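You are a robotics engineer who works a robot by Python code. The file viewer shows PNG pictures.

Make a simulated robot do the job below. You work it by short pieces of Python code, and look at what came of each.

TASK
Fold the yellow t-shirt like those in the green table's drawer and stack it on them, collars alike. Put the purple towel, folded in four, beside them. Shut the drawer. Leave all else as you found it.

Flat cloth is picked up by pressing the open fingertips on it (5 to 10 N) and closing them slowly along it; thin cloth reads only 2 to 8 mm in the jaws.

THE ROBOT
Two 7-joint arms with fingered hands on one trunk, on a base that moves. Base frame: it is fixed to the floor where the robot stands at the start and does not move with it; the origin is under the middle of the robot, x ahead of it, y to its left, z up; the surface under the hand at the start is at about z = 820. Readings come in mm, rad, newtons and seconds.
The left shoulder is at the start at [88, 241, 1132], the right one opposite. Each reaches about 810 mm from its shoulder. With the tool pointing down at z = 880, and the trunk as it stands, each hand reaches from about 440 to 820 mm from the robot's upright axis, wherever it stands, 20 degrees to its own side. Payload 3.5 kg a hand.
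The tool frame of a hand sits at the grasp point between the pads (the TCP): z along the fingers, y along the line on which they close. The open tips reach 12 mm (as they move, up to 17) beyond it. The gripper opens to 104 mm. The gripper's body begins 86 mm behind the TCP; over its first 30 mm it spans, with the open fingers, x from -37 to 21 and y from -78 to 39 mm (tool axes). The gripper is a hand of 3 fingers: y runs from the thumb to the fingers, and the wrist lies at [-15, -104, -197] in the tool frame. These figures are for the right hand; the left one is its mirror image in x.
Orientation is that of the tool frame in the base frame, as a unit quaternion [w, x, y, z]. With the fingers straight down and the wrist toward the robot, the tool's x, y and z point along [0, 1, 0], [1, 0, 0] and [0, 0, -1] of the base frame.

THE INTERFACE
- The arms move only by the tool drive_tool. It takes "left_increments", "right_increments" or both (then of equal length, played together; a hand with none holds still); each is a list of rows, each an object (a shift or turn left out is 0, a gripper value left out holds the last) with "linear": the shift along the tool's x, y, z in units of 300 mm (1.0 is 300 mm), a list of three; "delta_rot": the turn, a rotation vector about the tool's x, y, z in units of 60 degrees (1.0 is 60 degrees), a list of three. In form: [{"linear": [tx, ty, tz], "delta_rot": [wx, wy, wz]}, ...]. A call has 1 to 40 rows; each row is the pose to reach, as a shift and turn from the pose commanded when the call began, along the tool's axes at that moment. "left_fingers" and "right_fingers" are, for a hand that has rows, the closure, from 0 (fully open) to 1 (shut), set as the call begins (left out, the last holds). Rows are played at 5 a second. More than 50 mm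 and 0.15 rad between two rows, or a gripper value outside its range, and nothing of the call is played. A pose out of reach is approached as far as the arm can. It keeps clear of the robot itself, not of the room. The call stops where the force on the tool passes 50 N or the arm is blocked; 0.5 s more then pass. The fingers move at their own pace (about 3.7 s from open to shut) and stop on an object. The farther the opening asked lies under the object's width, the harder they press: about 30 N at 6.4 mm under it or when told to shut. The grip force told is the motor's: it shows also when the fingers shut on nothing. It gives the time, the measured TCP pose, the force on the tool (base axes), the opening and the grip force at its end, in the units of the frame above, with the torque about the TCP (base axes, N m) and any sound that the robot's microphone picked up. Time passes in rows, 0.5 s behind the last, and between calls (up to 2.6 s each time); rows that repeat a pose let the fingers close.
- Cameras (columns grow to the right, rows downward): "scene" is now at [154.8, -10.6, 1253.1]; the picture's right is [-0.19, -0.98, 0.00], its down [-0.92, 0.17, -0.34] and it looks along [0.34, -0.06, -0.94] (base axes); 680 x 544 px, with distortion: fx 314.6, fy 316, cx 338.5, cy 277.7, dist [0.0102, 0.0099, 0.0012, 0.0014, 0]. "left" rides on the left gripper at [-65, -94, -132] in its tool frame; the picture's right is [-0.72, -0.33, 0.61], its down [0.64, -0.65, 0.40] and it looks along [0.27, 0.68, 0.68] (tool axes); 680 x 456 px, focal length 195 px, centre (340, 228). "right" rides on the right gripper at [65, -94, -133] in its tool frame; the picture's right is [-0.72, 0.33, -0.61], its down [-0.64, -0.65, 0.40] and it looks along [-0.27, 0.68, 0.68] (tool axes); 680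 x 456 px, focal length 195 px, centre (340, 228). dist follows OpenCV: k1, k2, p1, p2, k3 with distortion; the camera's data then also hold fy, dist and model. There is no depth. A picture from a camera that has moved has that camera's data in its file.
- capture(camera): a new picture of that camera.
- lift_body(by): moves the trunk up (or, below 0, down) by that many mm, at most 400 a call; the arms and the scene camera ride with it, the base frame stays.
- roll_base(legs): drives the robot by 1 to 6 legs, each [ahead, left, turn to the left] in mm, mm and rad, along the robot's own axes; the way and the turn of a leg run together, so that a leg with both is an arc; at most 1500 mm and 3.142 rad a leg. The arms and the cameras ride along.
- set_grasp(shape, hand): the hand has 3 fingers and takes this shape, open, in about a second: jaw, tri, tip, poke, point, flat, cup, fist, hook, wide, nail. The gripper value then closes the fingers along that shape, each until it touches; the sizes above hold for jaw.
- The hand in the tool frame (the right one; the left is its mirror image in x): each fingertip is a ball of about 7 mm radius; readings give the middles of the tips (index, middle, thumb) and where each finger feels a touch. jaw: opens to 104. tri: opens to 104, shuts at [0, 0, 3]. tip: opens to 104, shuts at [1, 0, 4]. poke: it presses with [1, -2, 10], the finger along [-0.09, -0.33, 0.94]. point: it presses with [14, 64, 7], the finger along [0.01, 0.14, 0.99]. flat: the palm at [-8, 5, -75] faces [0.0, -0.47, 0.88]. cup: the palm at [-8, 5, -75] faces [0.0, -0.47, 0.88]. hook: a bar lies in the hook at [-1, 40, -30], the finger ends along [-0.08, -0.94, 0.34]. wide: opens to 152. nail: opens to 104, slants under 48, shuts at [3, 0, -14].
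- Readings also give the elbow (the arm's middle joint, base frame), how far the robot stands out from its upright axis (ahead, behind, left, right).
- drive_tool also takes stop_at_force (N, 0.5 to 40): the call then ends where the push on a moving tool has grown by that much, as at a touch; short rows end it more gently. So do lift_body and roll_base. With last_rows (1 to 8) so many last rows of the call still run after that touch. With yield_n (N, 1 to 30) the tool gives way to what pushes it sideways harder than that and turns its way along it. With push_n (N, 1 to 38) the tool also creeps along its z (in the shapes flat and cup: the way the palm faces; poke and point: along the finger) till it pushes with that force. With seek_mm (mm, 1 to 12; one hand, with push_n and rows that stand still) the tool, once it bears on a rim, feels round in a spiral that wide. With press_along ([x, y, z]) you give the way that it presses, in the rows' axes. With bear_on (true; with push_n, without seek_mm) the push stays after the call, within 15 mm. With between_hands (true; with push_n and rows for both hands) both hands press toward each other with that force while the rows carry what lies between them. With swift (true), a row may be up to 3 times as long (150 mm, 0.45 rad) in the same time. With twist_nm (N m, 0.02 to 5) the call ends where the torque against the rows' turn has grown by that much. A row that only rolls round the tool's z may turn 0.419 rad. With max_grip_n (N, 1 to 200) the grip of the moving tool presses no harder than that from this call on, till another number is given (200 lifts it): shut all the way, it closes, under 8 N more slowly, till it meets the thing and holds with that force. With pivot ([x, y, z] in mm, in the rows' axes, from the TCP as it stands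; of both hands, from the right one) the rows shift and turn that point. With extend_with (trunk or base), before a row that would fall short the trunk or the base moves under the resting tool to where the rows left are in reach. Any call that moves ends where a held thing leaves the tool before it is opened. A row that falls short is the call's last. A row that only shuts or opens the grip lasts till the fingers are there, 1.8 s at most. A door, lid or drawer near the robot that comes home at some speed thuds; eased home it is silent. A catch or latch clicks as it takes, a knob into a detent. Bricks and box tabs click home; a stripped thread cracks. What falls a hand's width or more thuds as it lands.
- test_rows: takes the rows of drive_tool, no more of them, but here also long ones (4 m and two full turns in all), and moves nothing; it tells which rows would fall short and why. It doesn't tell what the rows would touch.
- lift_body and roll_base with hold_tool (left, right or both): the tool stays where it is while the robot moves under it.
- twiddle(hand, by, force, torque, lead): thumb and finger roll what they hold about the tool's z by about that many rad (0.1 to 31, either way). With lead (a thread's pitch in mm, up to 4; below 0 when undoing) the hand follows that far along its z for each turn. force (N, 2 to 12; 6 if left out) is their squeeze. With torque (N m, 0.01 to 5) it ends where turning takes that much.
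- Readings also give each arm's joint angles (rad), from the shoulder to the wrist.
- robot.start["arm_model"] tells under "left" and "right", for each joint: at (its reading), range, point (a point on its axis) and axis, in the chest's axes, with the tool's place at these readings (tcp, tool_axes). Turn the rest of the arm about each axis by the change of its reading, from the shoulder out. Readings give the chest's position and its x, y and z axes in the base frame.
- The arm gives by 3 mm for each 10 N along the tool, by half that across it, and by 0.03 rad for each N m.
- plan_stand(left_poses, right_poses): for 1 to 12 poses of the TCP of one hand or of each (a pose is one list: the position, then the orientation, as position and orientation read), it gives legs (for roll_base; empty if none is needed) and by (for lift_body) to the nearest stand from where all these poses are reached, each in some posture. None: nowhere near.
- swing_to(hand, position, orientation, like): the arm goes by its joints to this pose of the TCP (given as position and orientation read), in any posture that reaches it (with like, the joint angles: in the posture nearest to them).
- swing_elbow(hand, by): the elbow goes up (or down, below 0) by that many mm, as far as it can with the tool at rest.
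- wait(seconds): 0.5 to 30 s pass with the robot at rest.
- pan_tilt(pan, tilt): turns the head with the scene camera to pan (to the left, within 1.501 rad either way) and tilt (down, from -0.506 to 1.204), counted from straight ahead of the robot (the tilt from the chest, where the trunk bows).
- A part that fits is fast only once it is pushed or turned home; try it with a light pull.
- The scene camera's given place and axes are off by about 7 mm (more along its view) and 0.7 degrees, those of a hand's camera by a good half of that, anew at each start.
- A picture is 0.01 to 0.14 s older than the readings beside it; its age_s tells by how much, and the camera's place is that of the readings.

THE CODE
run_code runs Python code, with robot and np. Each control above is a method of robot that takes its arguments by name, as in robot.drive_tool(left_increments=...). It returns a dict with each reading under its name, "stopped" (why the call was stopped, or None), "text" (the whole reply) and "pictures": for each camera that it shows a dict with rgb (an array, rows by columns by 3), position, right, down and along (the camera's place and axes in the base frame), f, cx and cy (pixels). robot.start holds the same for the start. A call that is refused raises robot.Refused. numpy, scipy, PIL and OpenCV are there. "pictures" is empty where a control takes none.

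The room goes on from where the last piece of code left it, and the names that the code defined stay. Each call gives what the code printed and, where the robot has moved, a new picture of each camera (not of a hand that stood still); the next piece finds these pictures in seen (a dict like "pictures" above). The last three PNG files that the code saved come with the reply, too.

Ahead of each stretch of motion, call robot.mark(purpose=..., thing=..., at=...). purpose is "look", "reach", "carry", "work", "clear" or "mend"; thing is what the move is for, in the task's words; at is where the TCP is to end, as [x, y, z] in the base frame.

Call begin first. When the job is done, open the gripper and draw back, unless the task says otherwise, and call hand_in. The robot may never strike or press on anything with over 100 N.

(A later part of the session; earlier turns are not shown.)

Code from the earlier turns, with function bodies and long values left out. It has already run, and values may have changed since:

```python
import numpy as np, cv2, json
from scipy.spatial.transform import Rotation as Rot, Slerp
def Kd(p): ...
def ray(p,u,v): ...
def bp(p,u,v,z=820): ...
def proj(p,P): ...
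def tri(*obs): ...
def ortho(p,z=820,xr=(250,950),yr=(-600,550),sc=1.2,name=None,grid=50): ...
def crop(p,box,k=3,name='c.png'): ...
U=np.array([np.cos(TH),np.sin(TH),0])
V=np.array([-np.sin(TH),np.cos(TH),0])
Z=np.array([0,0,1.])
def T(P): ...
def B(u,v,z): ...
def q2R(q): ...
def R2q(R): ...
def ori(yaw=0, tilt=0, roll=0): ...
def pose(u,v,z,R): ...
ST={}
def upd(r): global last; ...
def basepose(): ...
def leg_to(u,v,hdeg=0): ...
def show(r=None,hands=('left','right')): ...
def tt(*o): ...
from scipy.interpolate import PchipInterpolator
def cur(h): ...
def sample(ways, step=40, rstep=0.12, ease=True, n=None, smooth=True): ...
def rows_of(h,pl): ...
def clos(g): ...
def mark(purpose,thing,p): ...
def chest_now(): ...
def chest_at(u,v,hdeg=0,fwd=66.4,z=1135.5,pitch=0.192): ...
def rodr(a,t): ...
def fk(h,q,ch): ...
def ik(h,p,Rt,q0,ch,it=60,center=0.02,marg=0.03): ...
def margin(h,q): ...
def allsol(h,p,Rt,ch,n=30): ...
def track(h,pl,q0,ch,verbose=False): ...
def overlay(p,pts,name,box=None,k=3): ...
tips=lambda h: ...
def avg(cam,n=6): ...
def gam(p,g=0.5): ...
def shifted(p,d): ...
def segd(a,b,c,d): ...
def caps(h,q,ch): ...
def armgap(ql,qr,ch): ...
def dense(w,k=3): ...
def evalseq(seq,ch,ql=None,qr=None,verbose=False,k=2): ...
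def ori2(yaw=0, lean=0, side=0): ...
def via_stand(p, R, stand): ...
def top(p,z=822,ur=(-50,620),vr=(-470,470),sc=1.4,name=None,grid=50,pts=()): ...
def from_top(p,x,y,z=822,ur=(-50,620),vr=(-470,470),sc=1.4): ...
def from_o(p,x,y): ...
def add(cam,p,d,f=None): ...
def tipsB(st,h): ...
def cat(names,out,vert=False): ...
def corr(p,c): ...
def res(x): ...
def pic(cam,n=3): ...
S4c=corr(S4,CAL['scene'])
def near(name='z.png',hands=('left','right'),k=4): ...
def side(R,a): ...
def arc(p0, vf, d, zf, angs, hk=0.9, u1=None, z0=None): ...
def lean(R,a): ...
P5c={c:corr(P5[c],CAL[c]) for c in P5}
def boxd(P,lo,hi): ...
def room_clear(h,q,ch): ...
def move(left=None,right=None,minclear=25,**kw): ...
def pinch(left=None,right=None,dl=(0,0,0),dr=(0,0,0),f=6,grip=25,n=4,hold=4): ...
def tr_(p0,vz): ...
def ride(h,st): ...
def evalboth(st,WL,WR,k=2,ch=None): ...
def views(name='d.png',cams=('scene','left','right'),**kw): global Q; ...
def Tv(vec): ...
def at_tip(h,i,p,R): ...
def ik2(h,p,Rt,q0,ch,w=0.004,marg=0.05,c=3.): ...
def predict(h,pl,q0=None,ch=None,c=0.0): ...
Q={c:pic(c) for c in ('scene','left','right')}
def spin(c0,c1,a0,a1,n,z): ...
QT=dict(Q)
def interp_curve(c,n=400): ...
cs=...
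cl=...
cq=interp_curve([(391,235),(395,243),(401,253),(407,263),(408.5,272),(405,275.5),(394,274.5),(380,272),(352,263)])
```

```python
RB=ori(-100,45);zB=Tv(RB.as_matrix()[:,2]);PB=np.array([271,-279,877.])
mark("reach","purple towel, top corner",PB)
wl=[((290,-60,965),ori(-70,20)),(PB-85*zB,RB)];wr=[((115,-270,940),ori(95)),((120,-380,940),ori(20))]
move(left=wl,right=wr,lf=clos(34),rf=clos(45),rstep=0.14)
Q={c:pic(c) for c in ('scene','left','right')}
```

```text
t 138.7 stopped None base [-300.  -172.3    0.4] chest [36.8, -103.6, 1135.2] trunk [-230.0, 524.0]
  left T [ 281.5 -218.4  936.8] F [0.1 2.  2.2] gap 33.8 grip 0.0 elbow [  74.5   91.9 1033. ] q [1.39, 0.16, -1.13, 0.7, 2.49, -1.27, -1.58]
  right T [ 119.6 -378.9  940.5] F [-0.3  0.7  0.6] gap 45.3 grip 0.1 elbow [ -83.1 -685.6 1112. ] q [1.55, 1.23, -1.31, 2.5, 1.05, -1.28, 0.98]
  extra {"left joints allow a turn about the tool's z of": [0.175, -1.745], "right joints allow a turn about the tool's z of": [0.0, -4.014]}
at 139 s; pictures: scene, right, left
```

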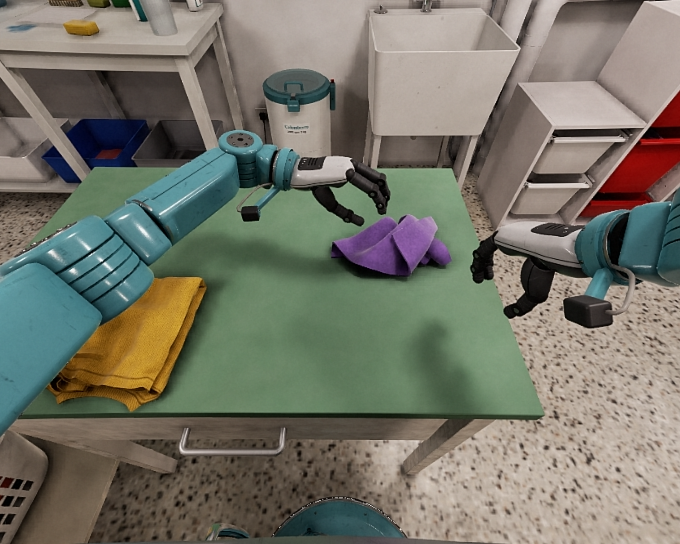

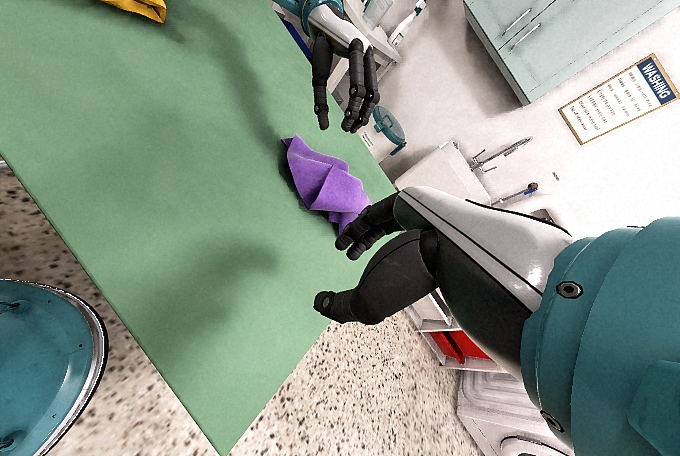

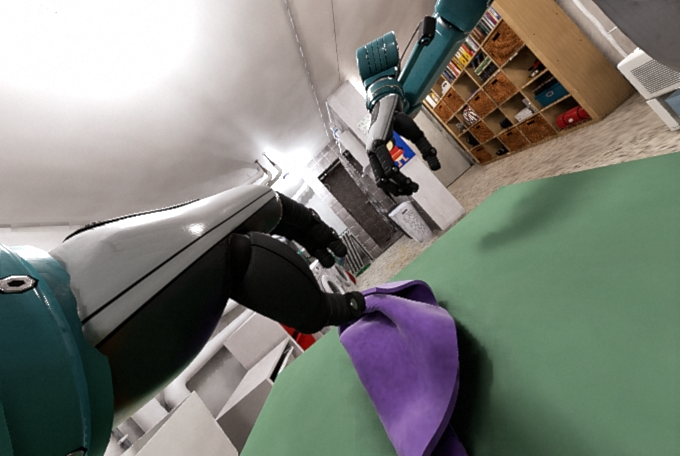

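```python
def tipsat(h,p,R): return [np.array(p)+Tv(R.apply(t)) for t in ST[h+'_fingertips']]
pts=[(274,-262,893)]+tipsat('left',PB,RB)
overlay(gam(Q['left'],.6),pts,'a.png',(330,255,475,385),5);overlay(gam(Q['right'],.7),pts,'b.png',(275,125,385,240),6);cat(['a.png','b.png'],'c.png')
print(pts)
crop(gam(Q['left'],.6),(340,265,460,345),10,'d.png')
```

```text
[(274, -262, 893), array([ 261.5, -297.8,  890.9]), array([ 278.6, -301.3,  891.8]), array([ 274.7, -264. ,  856.9])]
at 139 s; pictures: c.png, d.png
```

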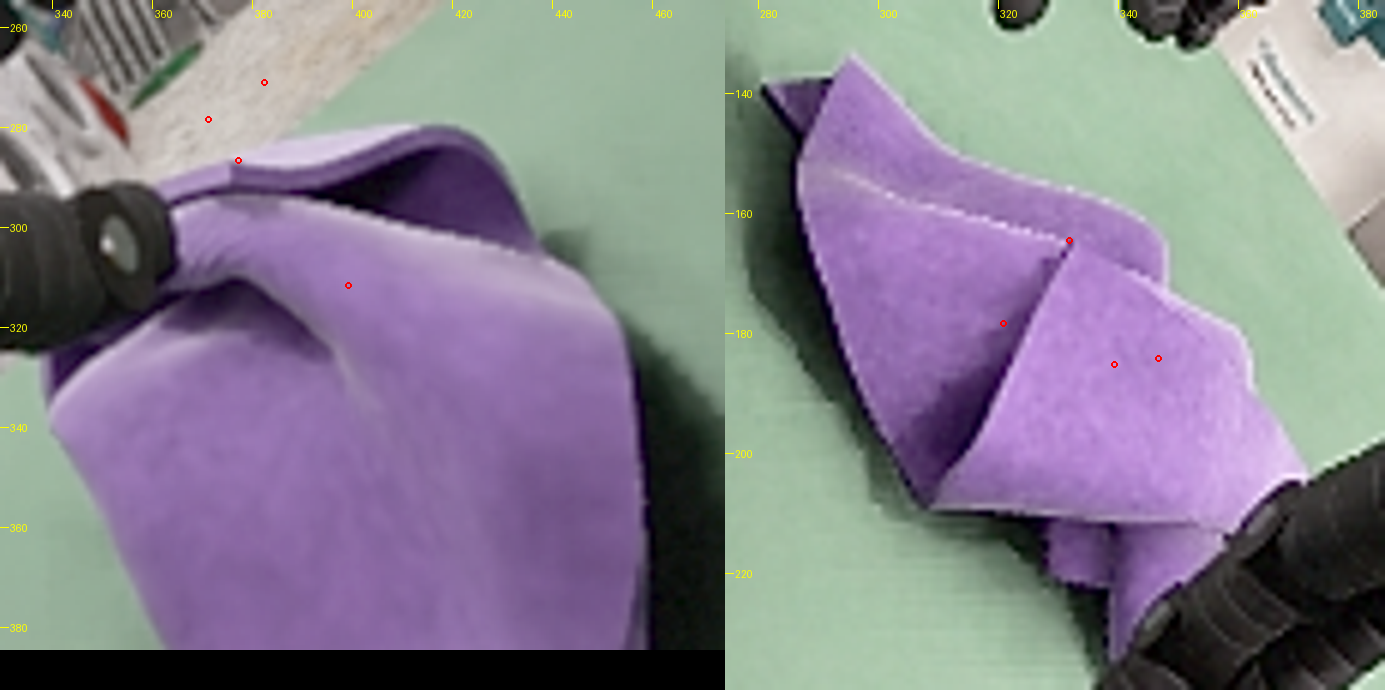

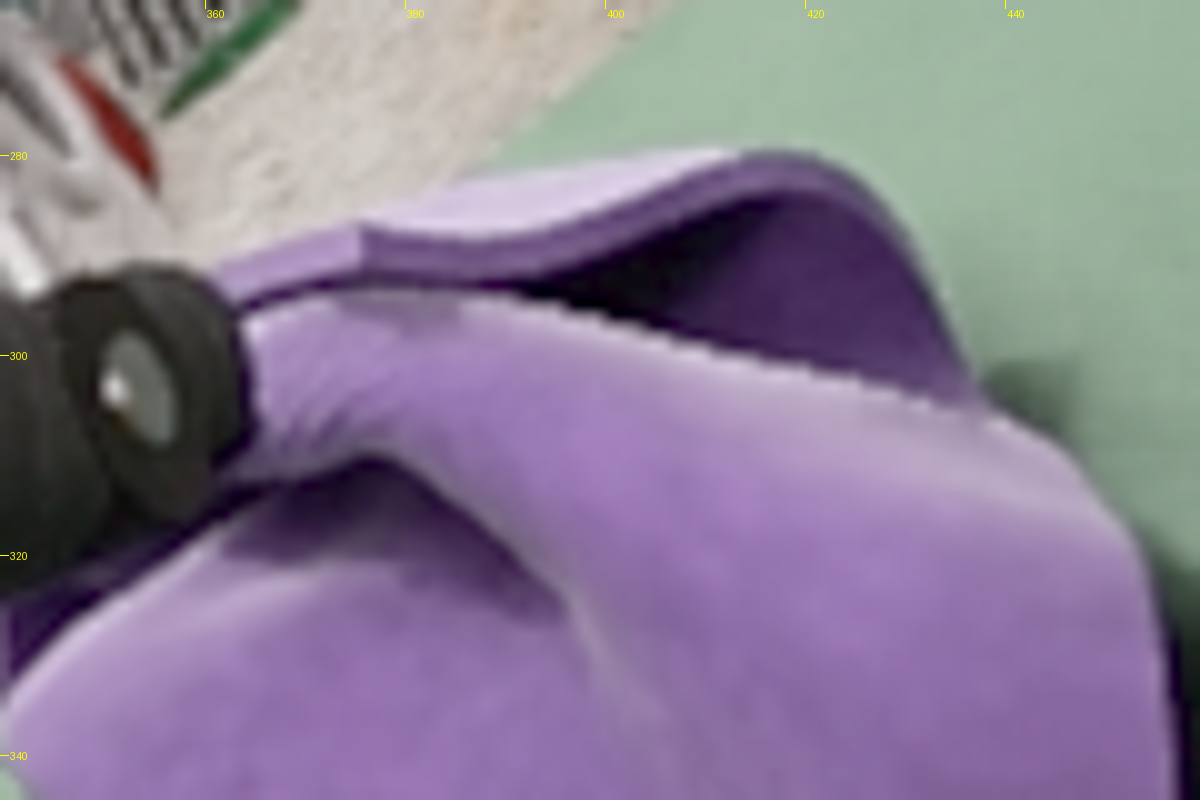

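```python
cl=interp_curve([(376,289.5),(388,290.5),(400,287),(410,282.5),(418,281.5),(426,286),(432,296),(437,305)])
E=[]
for uv in [(332.3,165),(329.7,170.5),(327,176.2),(324.5,181.6),(322,187),(319,194),(316.2,200.3),(312,206)]:
    o,r_=ray(Q['right'],*uv);zs=np.arange(830,915,0.25);X=o+r_*((zs-o[2])/r_[2])[:,None]
    d=np.linalg.norm(proj(Q['left'],X)[:,None]-cl[None],axis=2).min(1);i=d.argmin();E.append(T(X[i]));print(uv,T(X[i]),round(d[i],1))
print('ridge silhouette rays (left cam) at v=-255,-270')
for uv in [(380,293.5),(392,294),(405,298),(418,301.5),(432,305),(445,310)]:
    o,r_=ray(Q['left'],*uv);o=T(o);r_=Tv(r_);print(uv,[o+r_*(v-o[1])/r_[1] for v in (-255,-270,-285)])
```

```text
(332.3, 165) [ 276.8 -262.   891.2] 0.1
(329.7, 170.5) [ 272.1 -266.6  884. ] 0.2
(327, 176.2) [ 266.5 -271.7  877. ] 0.2
(324.5, 181.6) [ 259.5 -277.   871.8] 0.0
(322, 187) [ 251.8 -282.5  867.2] 0.1
(319, 194) [ 243.2 -289.4  860.8] 0.1
(316.2, 200.3) [ 237.2 -295.1  853.2] 0.1
(312, 206) [ 234.3 -297.9  840.5] 0.0
ridge silhouette rays (left cam) at v=-255,-270
(380, 293.5) [array([ 275.5, -255. ,  888.3]), array([ 278. , -270. ,  882.5]), array([ 280.4, -285. ,  876.6])]
(392, 294) [array([ 266.7, -255. ,  880.2]), array([ 268.5, -270. ,  873.7]), array([ 270.3, -285. ,  867.1])]
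(405, 298) [array([ 259.6, -255. ,  868.7]), array([ 260.8, -270. ,  861.3]), array([ 262.1, -285. ,  853.9])]
(418, 301.5) [array([ 252.2, -255. ,  857.6]), array([ 252.9, -270. ,  849.4]), array([ 253.6, -285. ,  841.2])]
(432, 305) [array([ 244.1, -255. ,  846. ]), array([ 244.2, -270. ,  836.9]), array([ 244.2, -285. ,  827.8])]
(445, 310) [array([ 237.8, -255. ,  834. ]), array([ 237.4, -270. ,  823.9]), array([ 237. , -285. ,  813.9])]
at 139 s; pictures: none, as the robot has not moved
```

```python
def from_axes(z,y):
    z=np.array(z,float);z/=np.linalg.norm(z);y=np.array(y,float);y-=z*(y@z);y/=np.linalg.norm(y);x=np.cross(y,z)
    M=np.stack([U,V,Z],1);return Rot.from_matrix(M@np.stack([x,y,z],1))
RB=from_axes((0.30,-0.62,-0.72),(-0.1,-0.77,0.63))
def tcp_for(tip_tool,p,R): return np.array(p,float)-Tv(R.apply(tip_tool))
tt_=(0.5,-23,2.4)
w=[(tcp_for(tt_,q,RB),RB) for q in [(232,-236,885),(234,-256,862),(246,-271,856),(257,-284,854)]]
mark("reach","purple towel, top corner",w[-1][0])
move(left=w,lf=clos(31),step=14,rstep=0.1)
Q={c:pic(c) for c in ('scene','left','right')}
crop(gam(Q['left'],.6),(290,215,440,365),5,'a.png');crop(gam(Q['right'],.7),(265,115,385,240),6,'b.png');cat(['a.png','b.png'],'c.png')
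```

```text
predict left clear 43 cam/green err 0 q [1.08, 0.22, -1.11, 1.32, 1.91, -0.54, -1.39] elbow [ 30.3 112.  952.9]
t 141.6 stopped None base [-299.9 -172.4    0.4] chest [36.9, -103.7, 1135.2] trunk [-230.0, 524.0]
  left T [ 253.  -301.1  870.3] F [-0.9  2.3  2.5] gap 29.4 grip 0.1 elbow [ 40.2 119.3 969. ] q [1.16, 0.25, -1.24, 1.31, 2.1, -0.47, -1.48]
  extra {"left joints allow a turn about the tool's z of": [2.443, -1.047]}
at 142 s; pictures: scene, left, c.png
```

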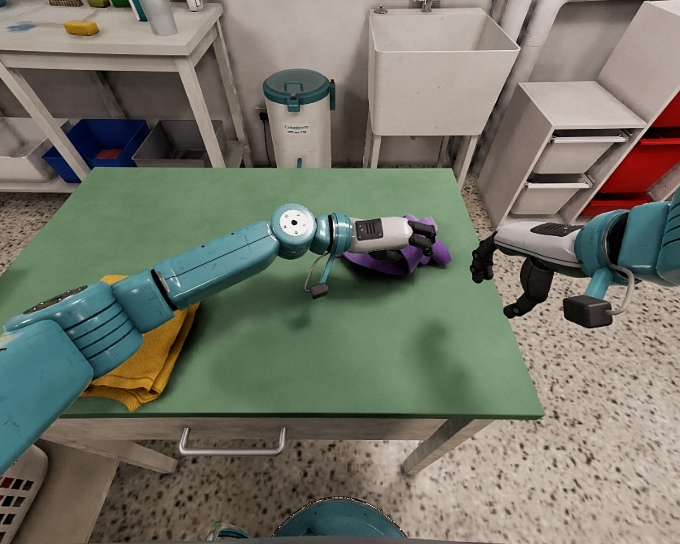

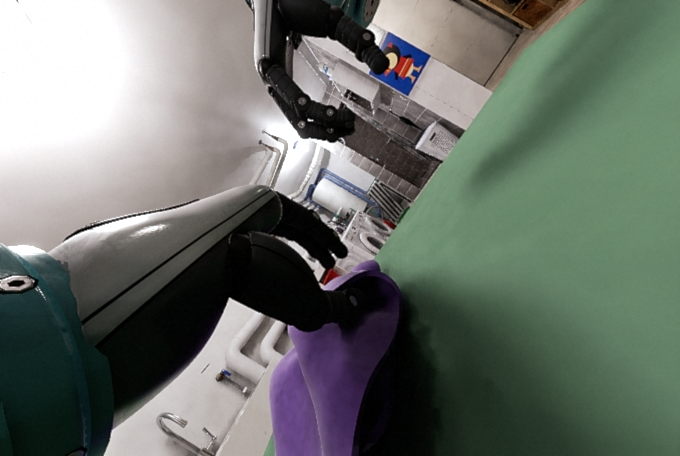

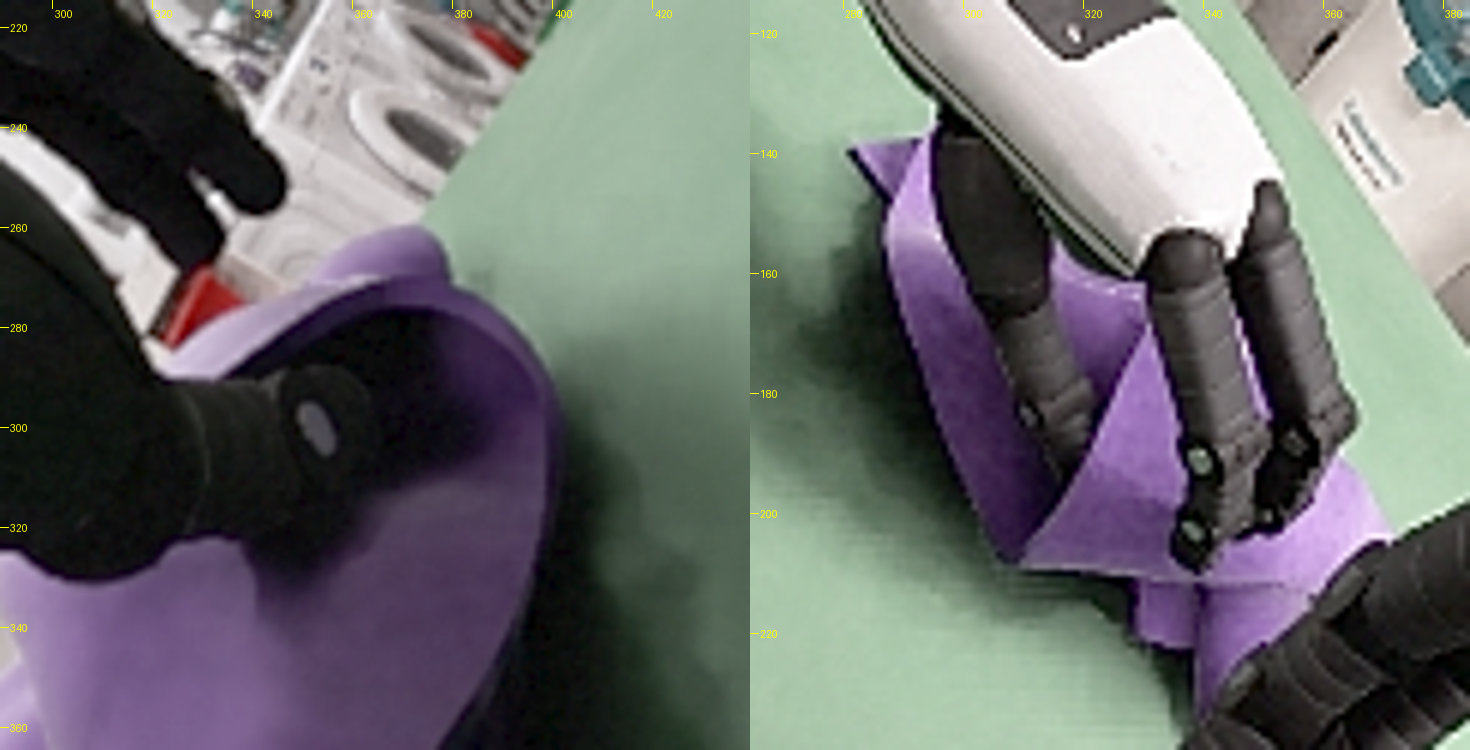

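```python
move(left=[((265,-293,878),RB)],lf=1,n=3,ease=False,hold=4,max_grip_n=25)
Q={c:pic(c) for c in ('scene','left','right')}
crop(gam(Q['left'],.6),(290,215,440,365),5,'a.png');crop(gam(Q['right'],.7),(265,115,385,240),6,'b.png');cat(['a.png','b.png'],'c.png');print(ST['left_fingertips'])
```

```text
t 143.4 stopped None base [-299.9 -172.4    0.4] chest [36.9, -103.6, 1135.2] trunk [-230.0, 524.0]
  left T [ 264.9 -292.3  878.4] F [-0.9  2.2  2.8] gap 0.0 grip 25.1 elbow [ 42.6 121.3 974. ] q [1.17, 0.26, -1.21, 1.29, 2.11, -0.49, -1.49]
  extra {'left_mean force': [-0.05, 2.54, 2.66], 'right_mean force': [-0.08, 0.38, 0.15], "left joints allow a turn about the tool's z of": [2.269, -1.047]}
[[-7.7, 2.6, 4.3], [9.8, 1.8, 5.1], [0.3, -10.1, 3.6]]
at 144 s; pictures: scene, left, c.png
```

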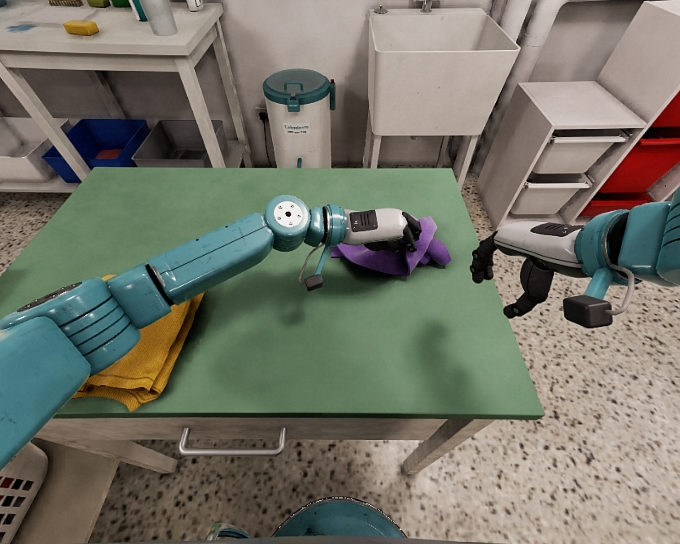

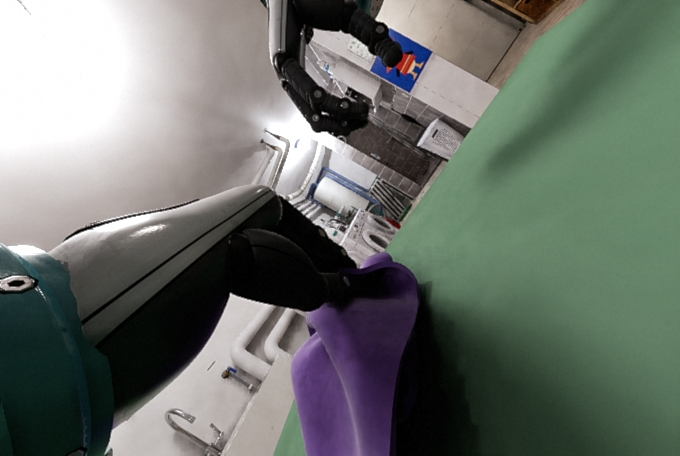

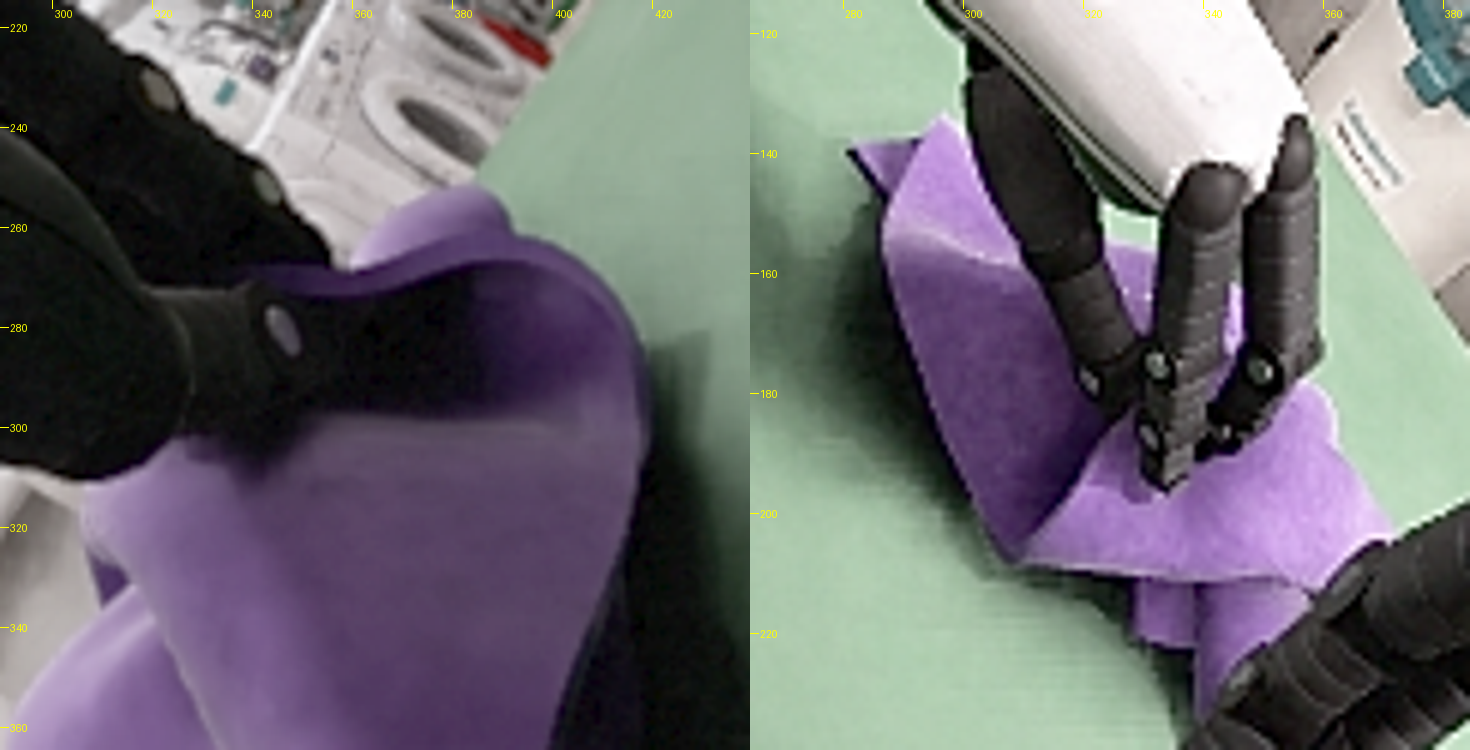

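```python
mark("work","purple towel, shaking it out",(280,-130,1190))
w=[((265,-280,930),RB),((272,-225,1050),ori(-45,38)),((280,-130,1190),ori(-20,38))]
move(left=w,test=True,step=30)
move(left=w,step=30)
upd(robot.pan_tilt(pan=0,tilt=0.55))
Q={c:pic(c) for c in ('scene','left','right')}
```

```text
predict left clear 67 cam/green err 30 q [2.85, 0.39, -2.56, 1.85, 2.85, 0.22, -0.25] elbow [ -56.8  171.1 1372.1]
TEST 15 rows: every row is in reach
left fingertips at the last pose, as now bent (base frame): [[526.0, -263.0, 1189.0], [536.0, -250.0, 1187.0], [523.0, -251.0, 1181.0]]
t 148.2 stopped None base [-299.9 -172.4    0.4] chest [37.1, -103.7, 1134.8] trunk [-230.0, 524.0]
  left T [ 281.7 -131.9 1190.2] F [-1.2  2.4  0.8] gap 0.0 grip 25.2 elbow [  77.7  157.6 1095. ] q [1.57, 0.36, -0.78, 2.0, 0.54, -1.54, 0.79]
  extra {"left joints allow a turn about the tool's z of": [3.491, -0.698]}
at 151 s; pictures: scene, left
```

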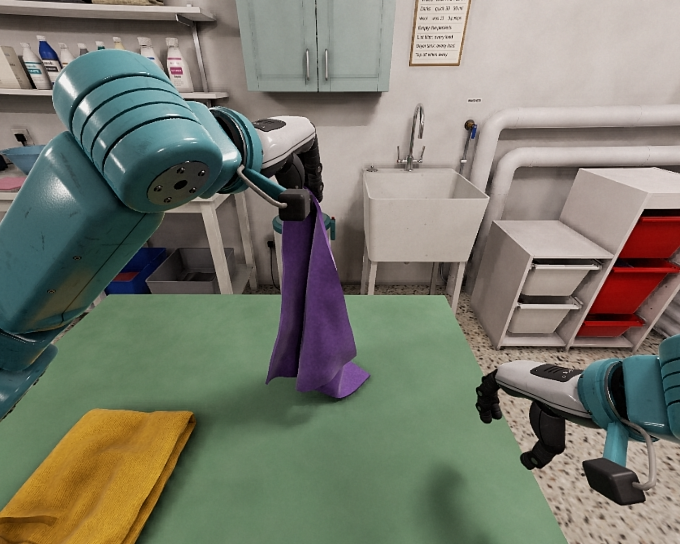

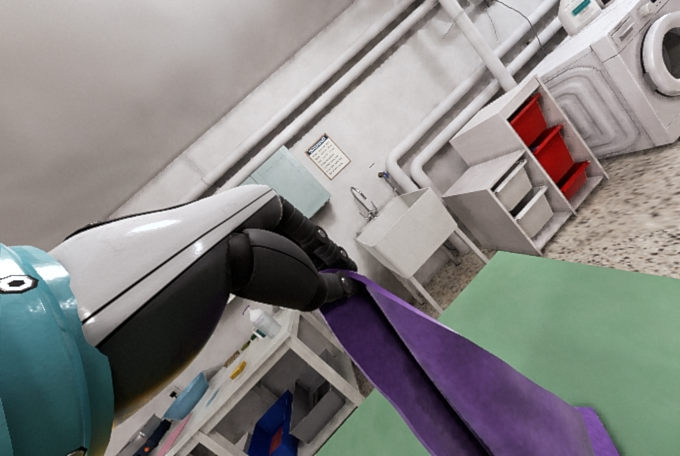

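```python
crop(gam(Q['scene'],.55),(250,170,390,410),4,'a.png');crop(gam(Q['right'],.6),(150,0,420,240),3,'b.png');cat(['a.png','b.png'],'c.png')
crop(gam(Q['left'],.55),(300,240,640,456),4,'d.png')
```

```text
at 151 s; pictures: c.png, d.png
```

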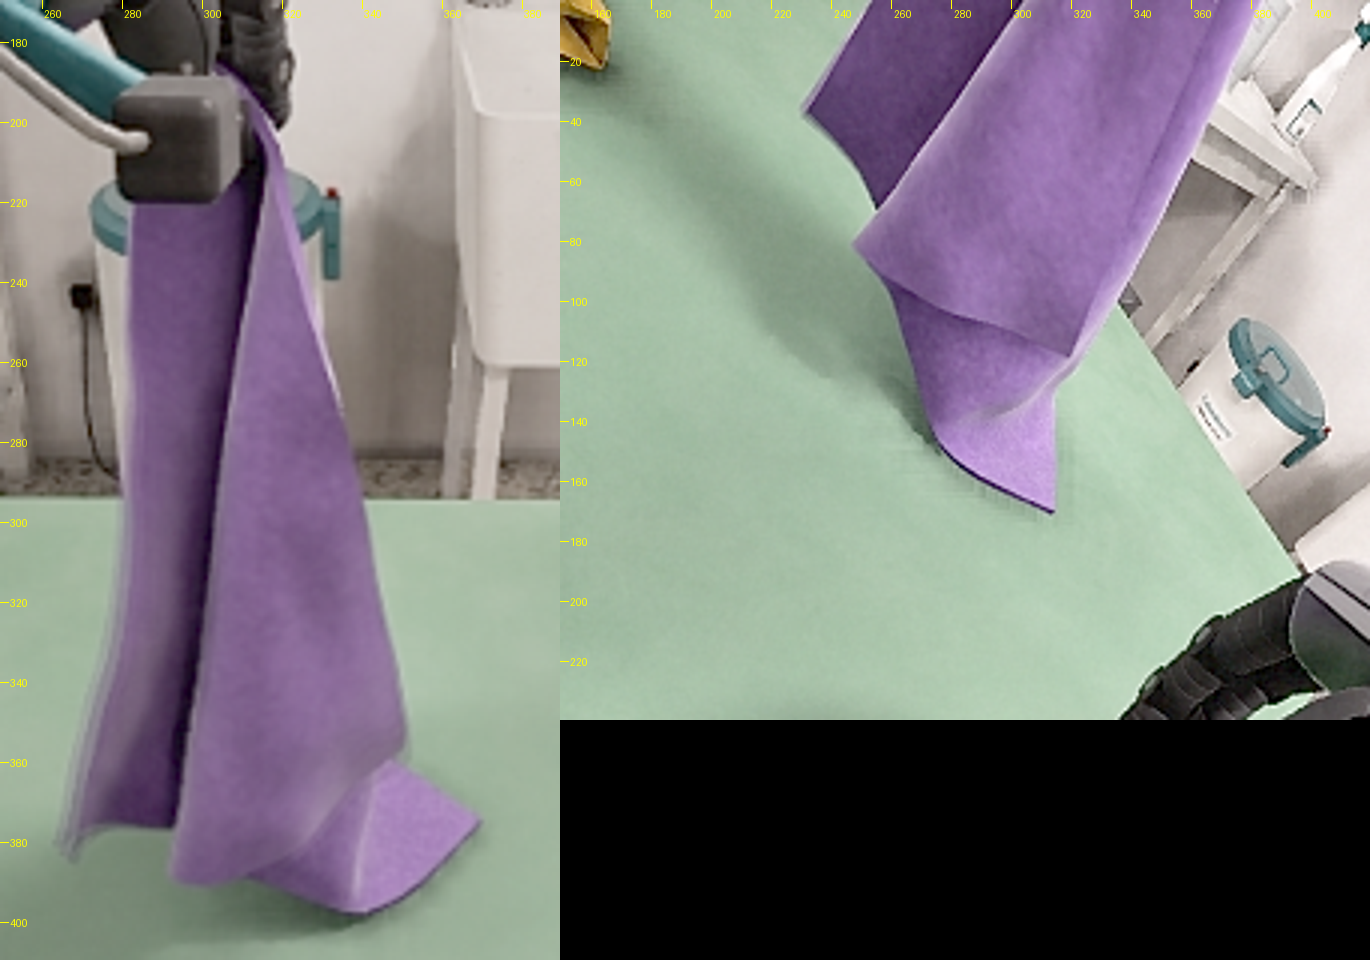

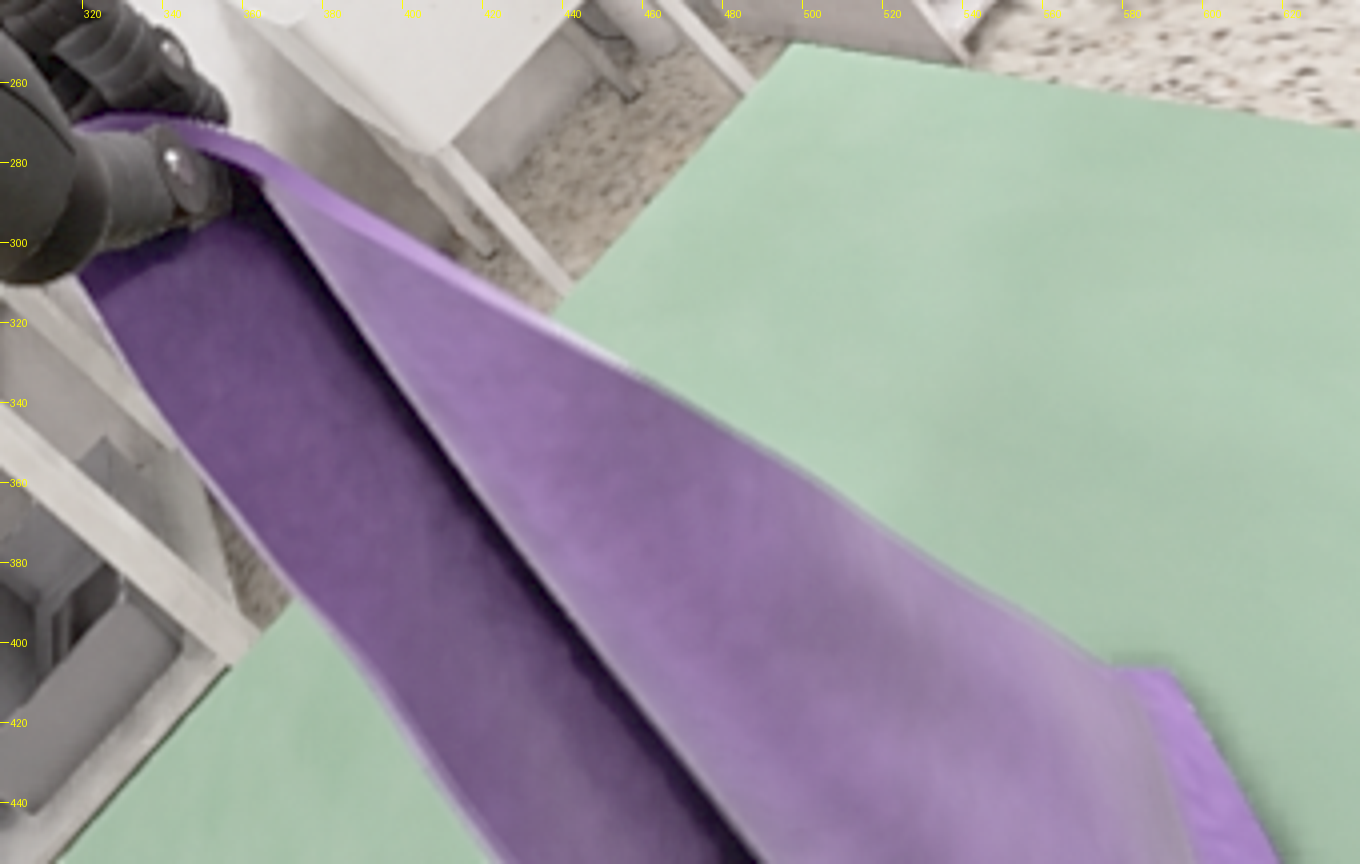

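```python
a=robot.capture(camera='scene');b=robot.capture(camera='scene');print(a.get('t'),b.get('t'))
Q={c:pic(c,2) for c in ('scene','left','right')}
crop(gam(Q['scene'],.55),(255,290,385,410),5,'a.png');crop(gam(Q['right'],.6),(220,10,380,180),4,'b.png');cat(['a.png','b.png'],'c.png')
```

```text
None None
at 155 s; pictures: c.png
```

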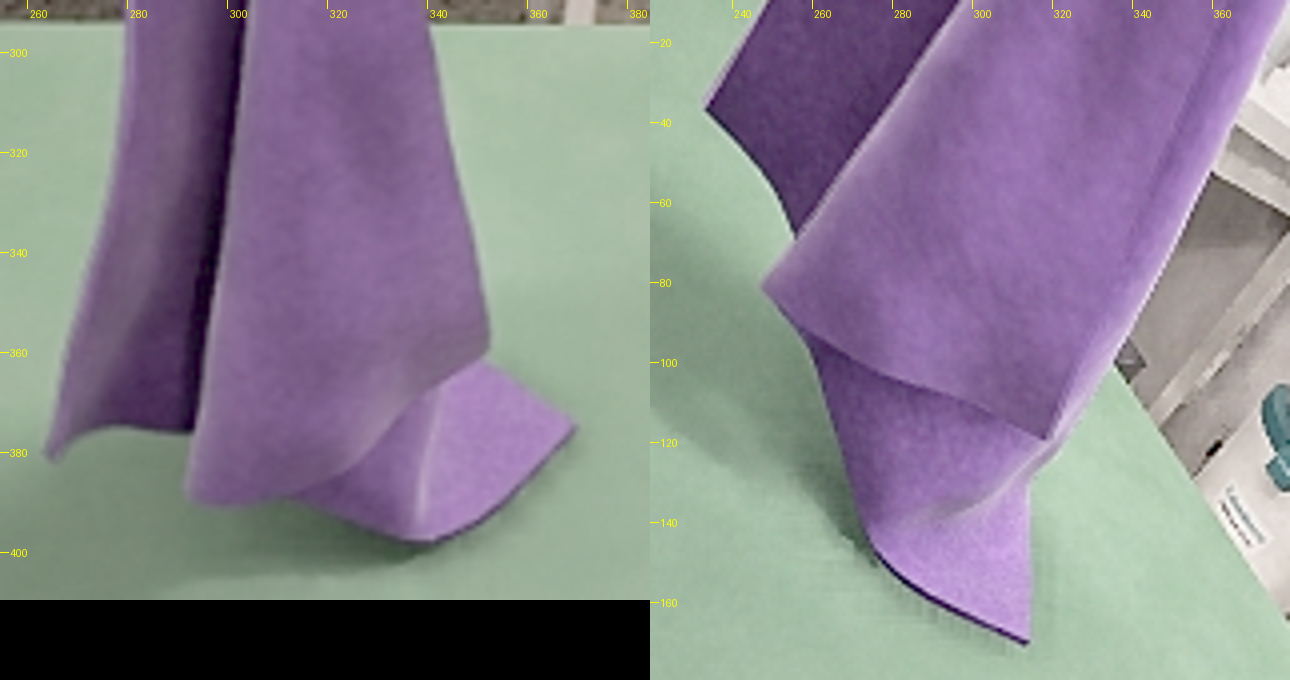

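```python
print('A');A_=tt((Q['scene'],352,359),(Q['right'],318.5,119.3))
print('flute');tt((Q['scene'],292,389),(Q['right'],247.5,81))
print('C');C_=tt((Q['scene'],264.5,382),(Q['right'],233.5,36.5))
print('D');D_=tt((Q['scene'],369.5,375),(Q['right'],314,170))
p,_=cur('left');print([np.linalg.norm(x-p) for x in (A_,C_,D_)])
def curve3d(pa,ca,pb,cb,zr=(815,1200)):
    cb=interp_curve(cb);out=[]
    for uv in ca:
        o,r_=ray(pa,*uv);ts=np.arange(100,900,0.5);X=o+r_*ts[:,None];X=X[(X[:,2]>zr[0])&(X[:,2]<zr[1])]
        d=np.linalg.norm(proj(pb,X)[:,None]-cb[None],axis=2).min(1);i=d.argmin();out.append(T(X[i]));print(uv,T(X[i]),round(d[i],1))
    return out
curve3d(Q['scene'],[(352,359),(341,367),(333,376),(324,384),(312,389),(300,390.5)],Q['right'],[(318.5,119.3),(300,110),(280,104),(262,94),(247.5,81)]);
curve3d(Q['scene'],[(351.5,352),(348,336),(344,316),(340.5,297)],Q['right'],[(318.5,119.3),(328,100),(339,74),(350,45),(362,12)]);
```

```text
A
[ 275.1 -193.5  913.9] [5.0, 5.0]
flute
[235.2 -90.8 878.8] [0.1, 0.1]
C
[227.8 -50.7 907.6] [2.1, 2.1]
D
[ 315.7 -228.9  821.3] [0.5, 0.5]
[np.float64(283.1562582765369), np.float64(298.9859541008664), np.float64(382.8880302180566)]
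(352, 359) [ 263.9 -190.8  919.2] 0.1
(341, 367) [ 253.7 -172.4  911.2] 0.1
(333, 376) [ 241.  -159.3  904. ] 0.0
(324, 384) [ 228.7 -145.   899.4] 0.0
(312, 389) [ 222.9 -125.9  894.4] 0.1
(300, 390.5) [ 224.8 -105.9  888.2] 0.0
(351.5, 352) [ 286.8 -190.8  912.3] 0.1
(348, 336) [ 288.3 -184.1  947.8] 0.1
(344, 316) [ 281.9 -176.8  995.7] 0.2
(340.5, 297) [ 271.4 -171.1 1039.9] 0.1
at 155 s; pictures: none, as the robot has not moved
```

```python
RA=from_axes((-0.30,0.90,-0.32),(0.95,0.32,0));zA=Tv(RA.as_matrix()[:,2]);PA=np.array([270,-176,930.])
print(Tv(RA.as_matrix()[:,0]))
w=[((190,-330,945),Slerp([0,1],Rot.concatenate([cur('right')[1],RA]))(0.55)),(PA-75*zA,RA)]
move(right=w,test=True)
mark("reach","purple towel, second corner",PA)
move(right=w,rf=clos(34))
Q={c:pic(c,2) for c in ('scene','left','right')}
pts=[A_]+tipsat('right',PA,RA)
overlay(gam(Q['scene'],.55),pts,'a.png',(270,290,430,410),4);overlay(gam(Q['right'],.6),pts,'b.png',(220,130,400,330),4);cat(['a.png','b.png'],'c.png')
overlay(gam(Q['left'],.55),pts,'d.png',(480,320,680,456),5)
```

```text
[-0.1  0.3  0.9]
  predict right clear 127 fore/green err 0 q [1.13, 0.68, -0.96, 1.39, 2.17, -0.75, 0.2] elbow [   2.3 -580.8  996.7]
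TEST 12 rows: every row is in reach
right fingertips at the last pose, as now bent (base frame): [[526.0, -359.0, 958.0], [525.0, -365.0, 942.0], [466.0, -359.0, 953.0]]
t 160.8 stopped None base [-299.9 -172.4    0.4] chest [36.8, -103.7, 1135.4] trunk [-230.0, 524.0]
  right T [ 292.4 -243.6  953.7] F [-3.  -2.7  0.2] gap 32.2 grip 0.1 elbow [   4.5 -585.6 1007. ] q [1.18, 0.7, -1.04, 1.39, 2.24, -0.71, 0.17]
  extra {"right joints allow a turn about the tool's z of": [1.92, -1.047]}
at 161 s; pictures: scene, right, c.png, d.png
```

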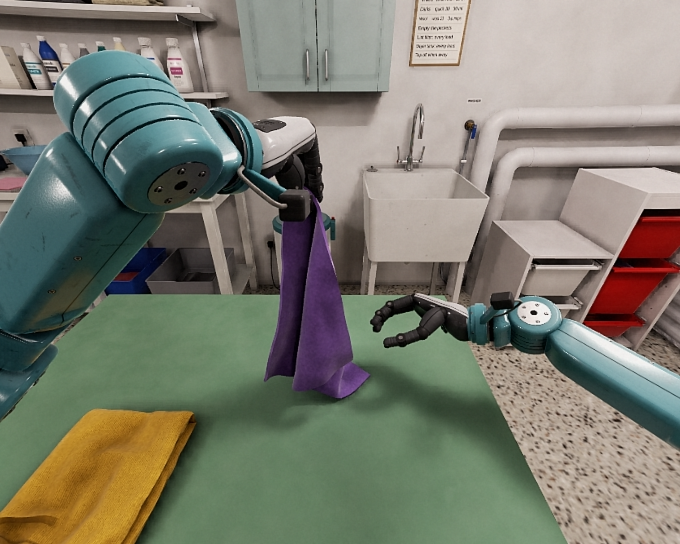

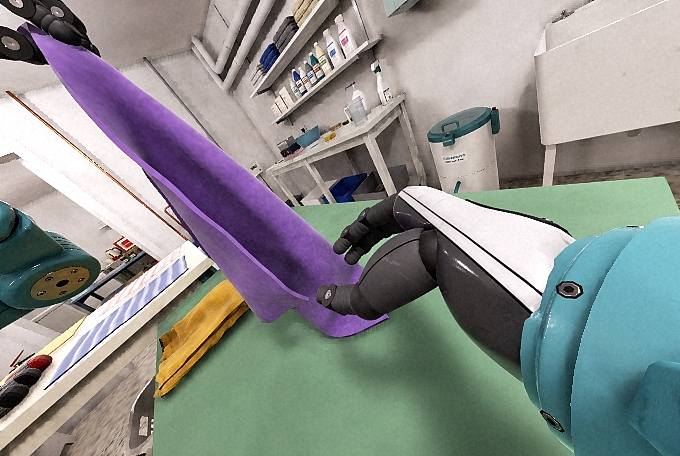

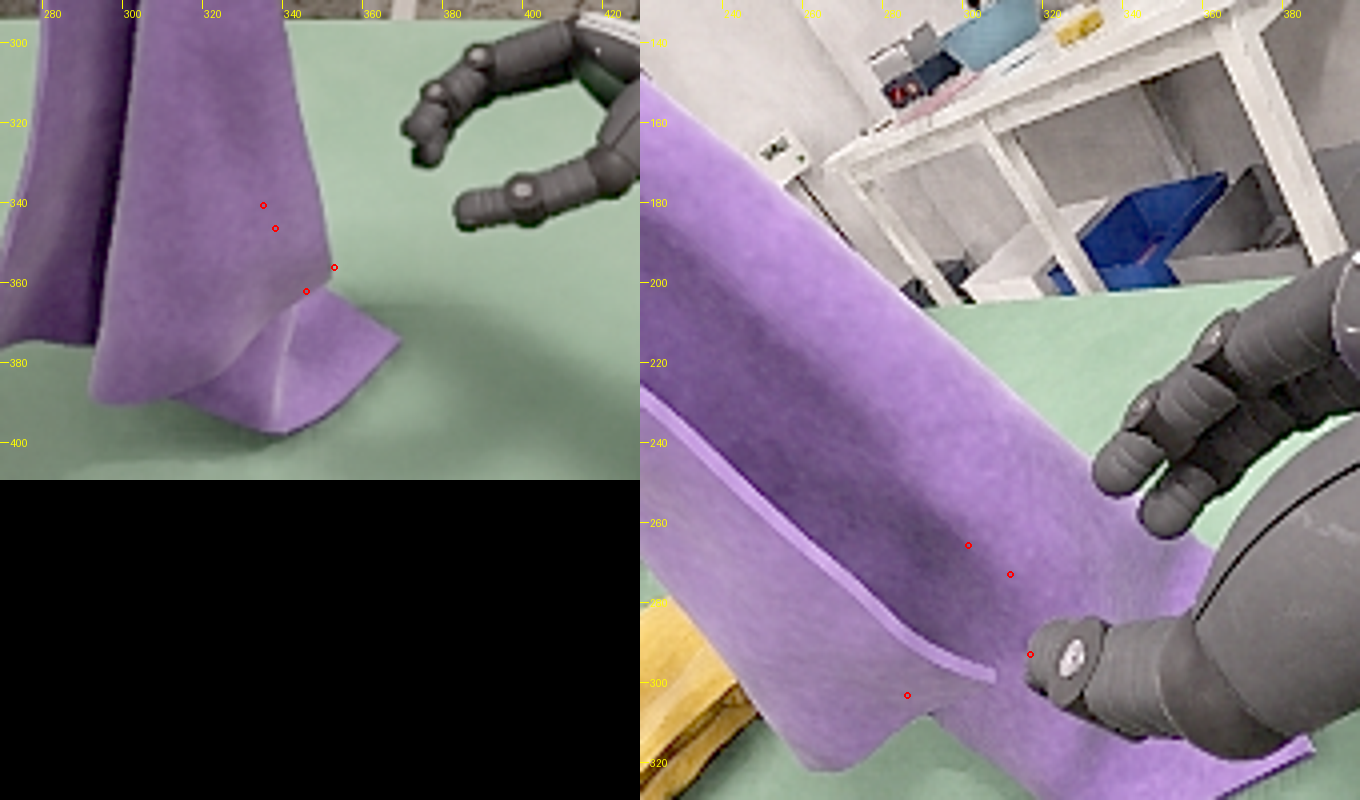

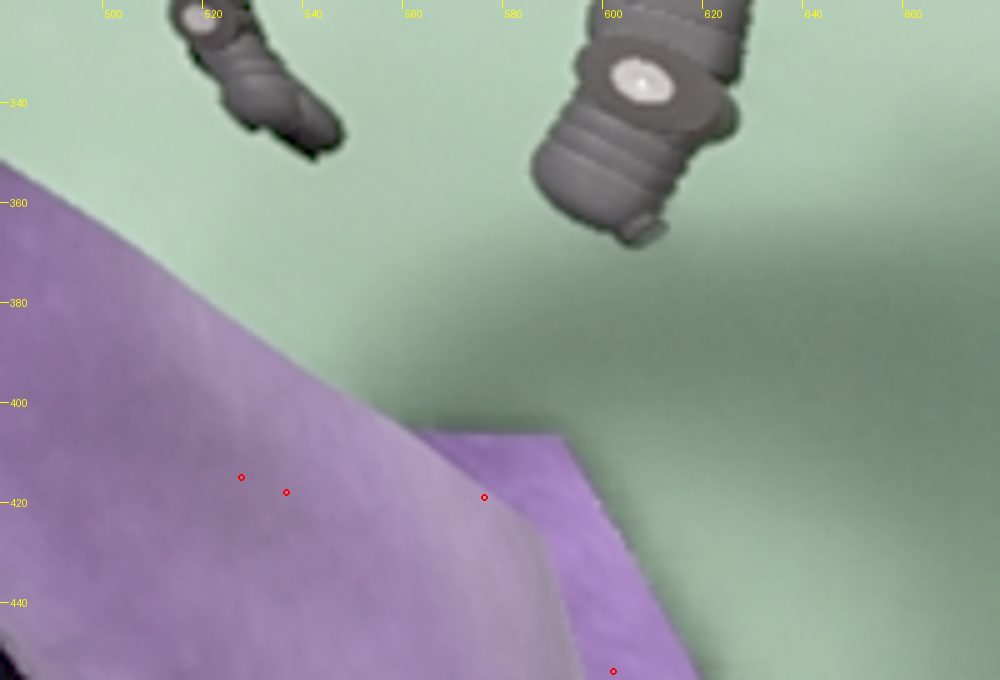

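```python
A_=tt((Q['scene'],352,360),(Q['right'],308,298.5),(Q['left'],588,426))
curve3d(Q['right'],[(308,298.5),(290,291),(275,277),(255,259),(230,238)],Q['left'],[(588,426),(562,406),(530,385),(480,352),(440,325)]);
curve3d(Q['right'],[(308,298.5),(290,291),(275,277),(255,259),(230,238)],Q['scene'],[(352,360),(351.5,350),(348,334),(344,316),(340.5,297)]);
curve3d(Q['right'],[(300,303),(290,308.5),(278,317),(266,322)],Q['scene'],[(352,360),(341,367),(333,376),(324,384),(312,389),(300,390.5)]);
```

```text
[ 264.2 -192.4  918.4] [1.9, 0.3, 2.0]
(308, 298.5) [ 263.8 -194.4  920.3] 1.4
(290, 291) [ 257.1 -190.6  942.3] 0.1
(275, 277) [ 257.3 -187.5  964.6] 0.2
(255, 259) [ 257.2 -182.9  990.9] 0.1
(230, 238) [ 256.2 -177.1 1019.4] 0.1
(308, 298.5) [ 264.4 -190.9  917.6] 0.1
(290, 291) [ 257.2 -189.8  941.8] 0.1
(275, 277) [ 257.4 -186.6  964.1] 0.0
(255, 259) [ 257.3 -181.5  990.4] 0.1
(230, 238) [ 256.3 -176.1 1019.2] 0.0
(300, 303) [ 257.1 -174.6  910.2] 0.0
(290, 308.5) [ 246.1 -166.8  911.1] 0.1
(278, 317) [ 230.6 -119.3  883.6] 0.0
(266, 322) [ 218.3 -133.6  903.2] 0.1
at 161 s; pictures: none, as the robot has not moved
```

```python
PA=np.array([250,-177,935.])
move(right=[(PA-38*zA,RA),(PA,RA)],step=18)
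move(right=[(PA,RA)],rf=1,n=1,hold=4,max_grip_n=25)
Q={c:pic(c,2) for c in ('scene','left','right')}
crop(gam(Q['scene'],.55),(270,290,430,410),4,'a.png');crop(gam(Q['right'],.6),(240,170,420,350),4,'b.png');cat(['a.png','b.png'],'c.png');print(ST['right_fingertips'])
```

```text
t 162.6 stopped None base [-299.9 -172.4    0.4] chest [36.8, -103.6, 1135.9] trunk [-230.0, 524.0]
  right T [ 249.9 -176.3  934.6] F [-2.6 -2.2  0.1] gap 32.2 grip 0.0 elbow [   5.3 -579.9 1001. ] q [1.17, 0.68, -1.2, 1.6, 2.1, -0.45, 0.34]
  extra {"right joints allow a turn about the tool's z of": [2.269, -1.396]}
t 164.2 stopped None base [-299.9 -172.4    0.4] chest [36.7, -103.5, 1136.2] trunk [-230.0, 524.0]
  right T [ 250.  -177.4  934.8] F [-2.6 -2.  -0.1] gap 0.0 grip 0.0 elbow [   3.2 -579.7  999. ] q [1.16, 0.68, -1.18, 1.59, 2.11, -0.46, 0.32]
  extra {'left_mean force': [0.01, 2.61, 1.37], 'right_mean force': [-3.22, -0.8, -0.27], "right joints allow a turn about the tool's z of": [2.269, -1.396]}
[[5.6, 7.1, 4.6], [-11.6, 4.7, 5.2], [-0.4, -9.1, 3.6]]
at 165 s; pictures: scene, right, c.png
```

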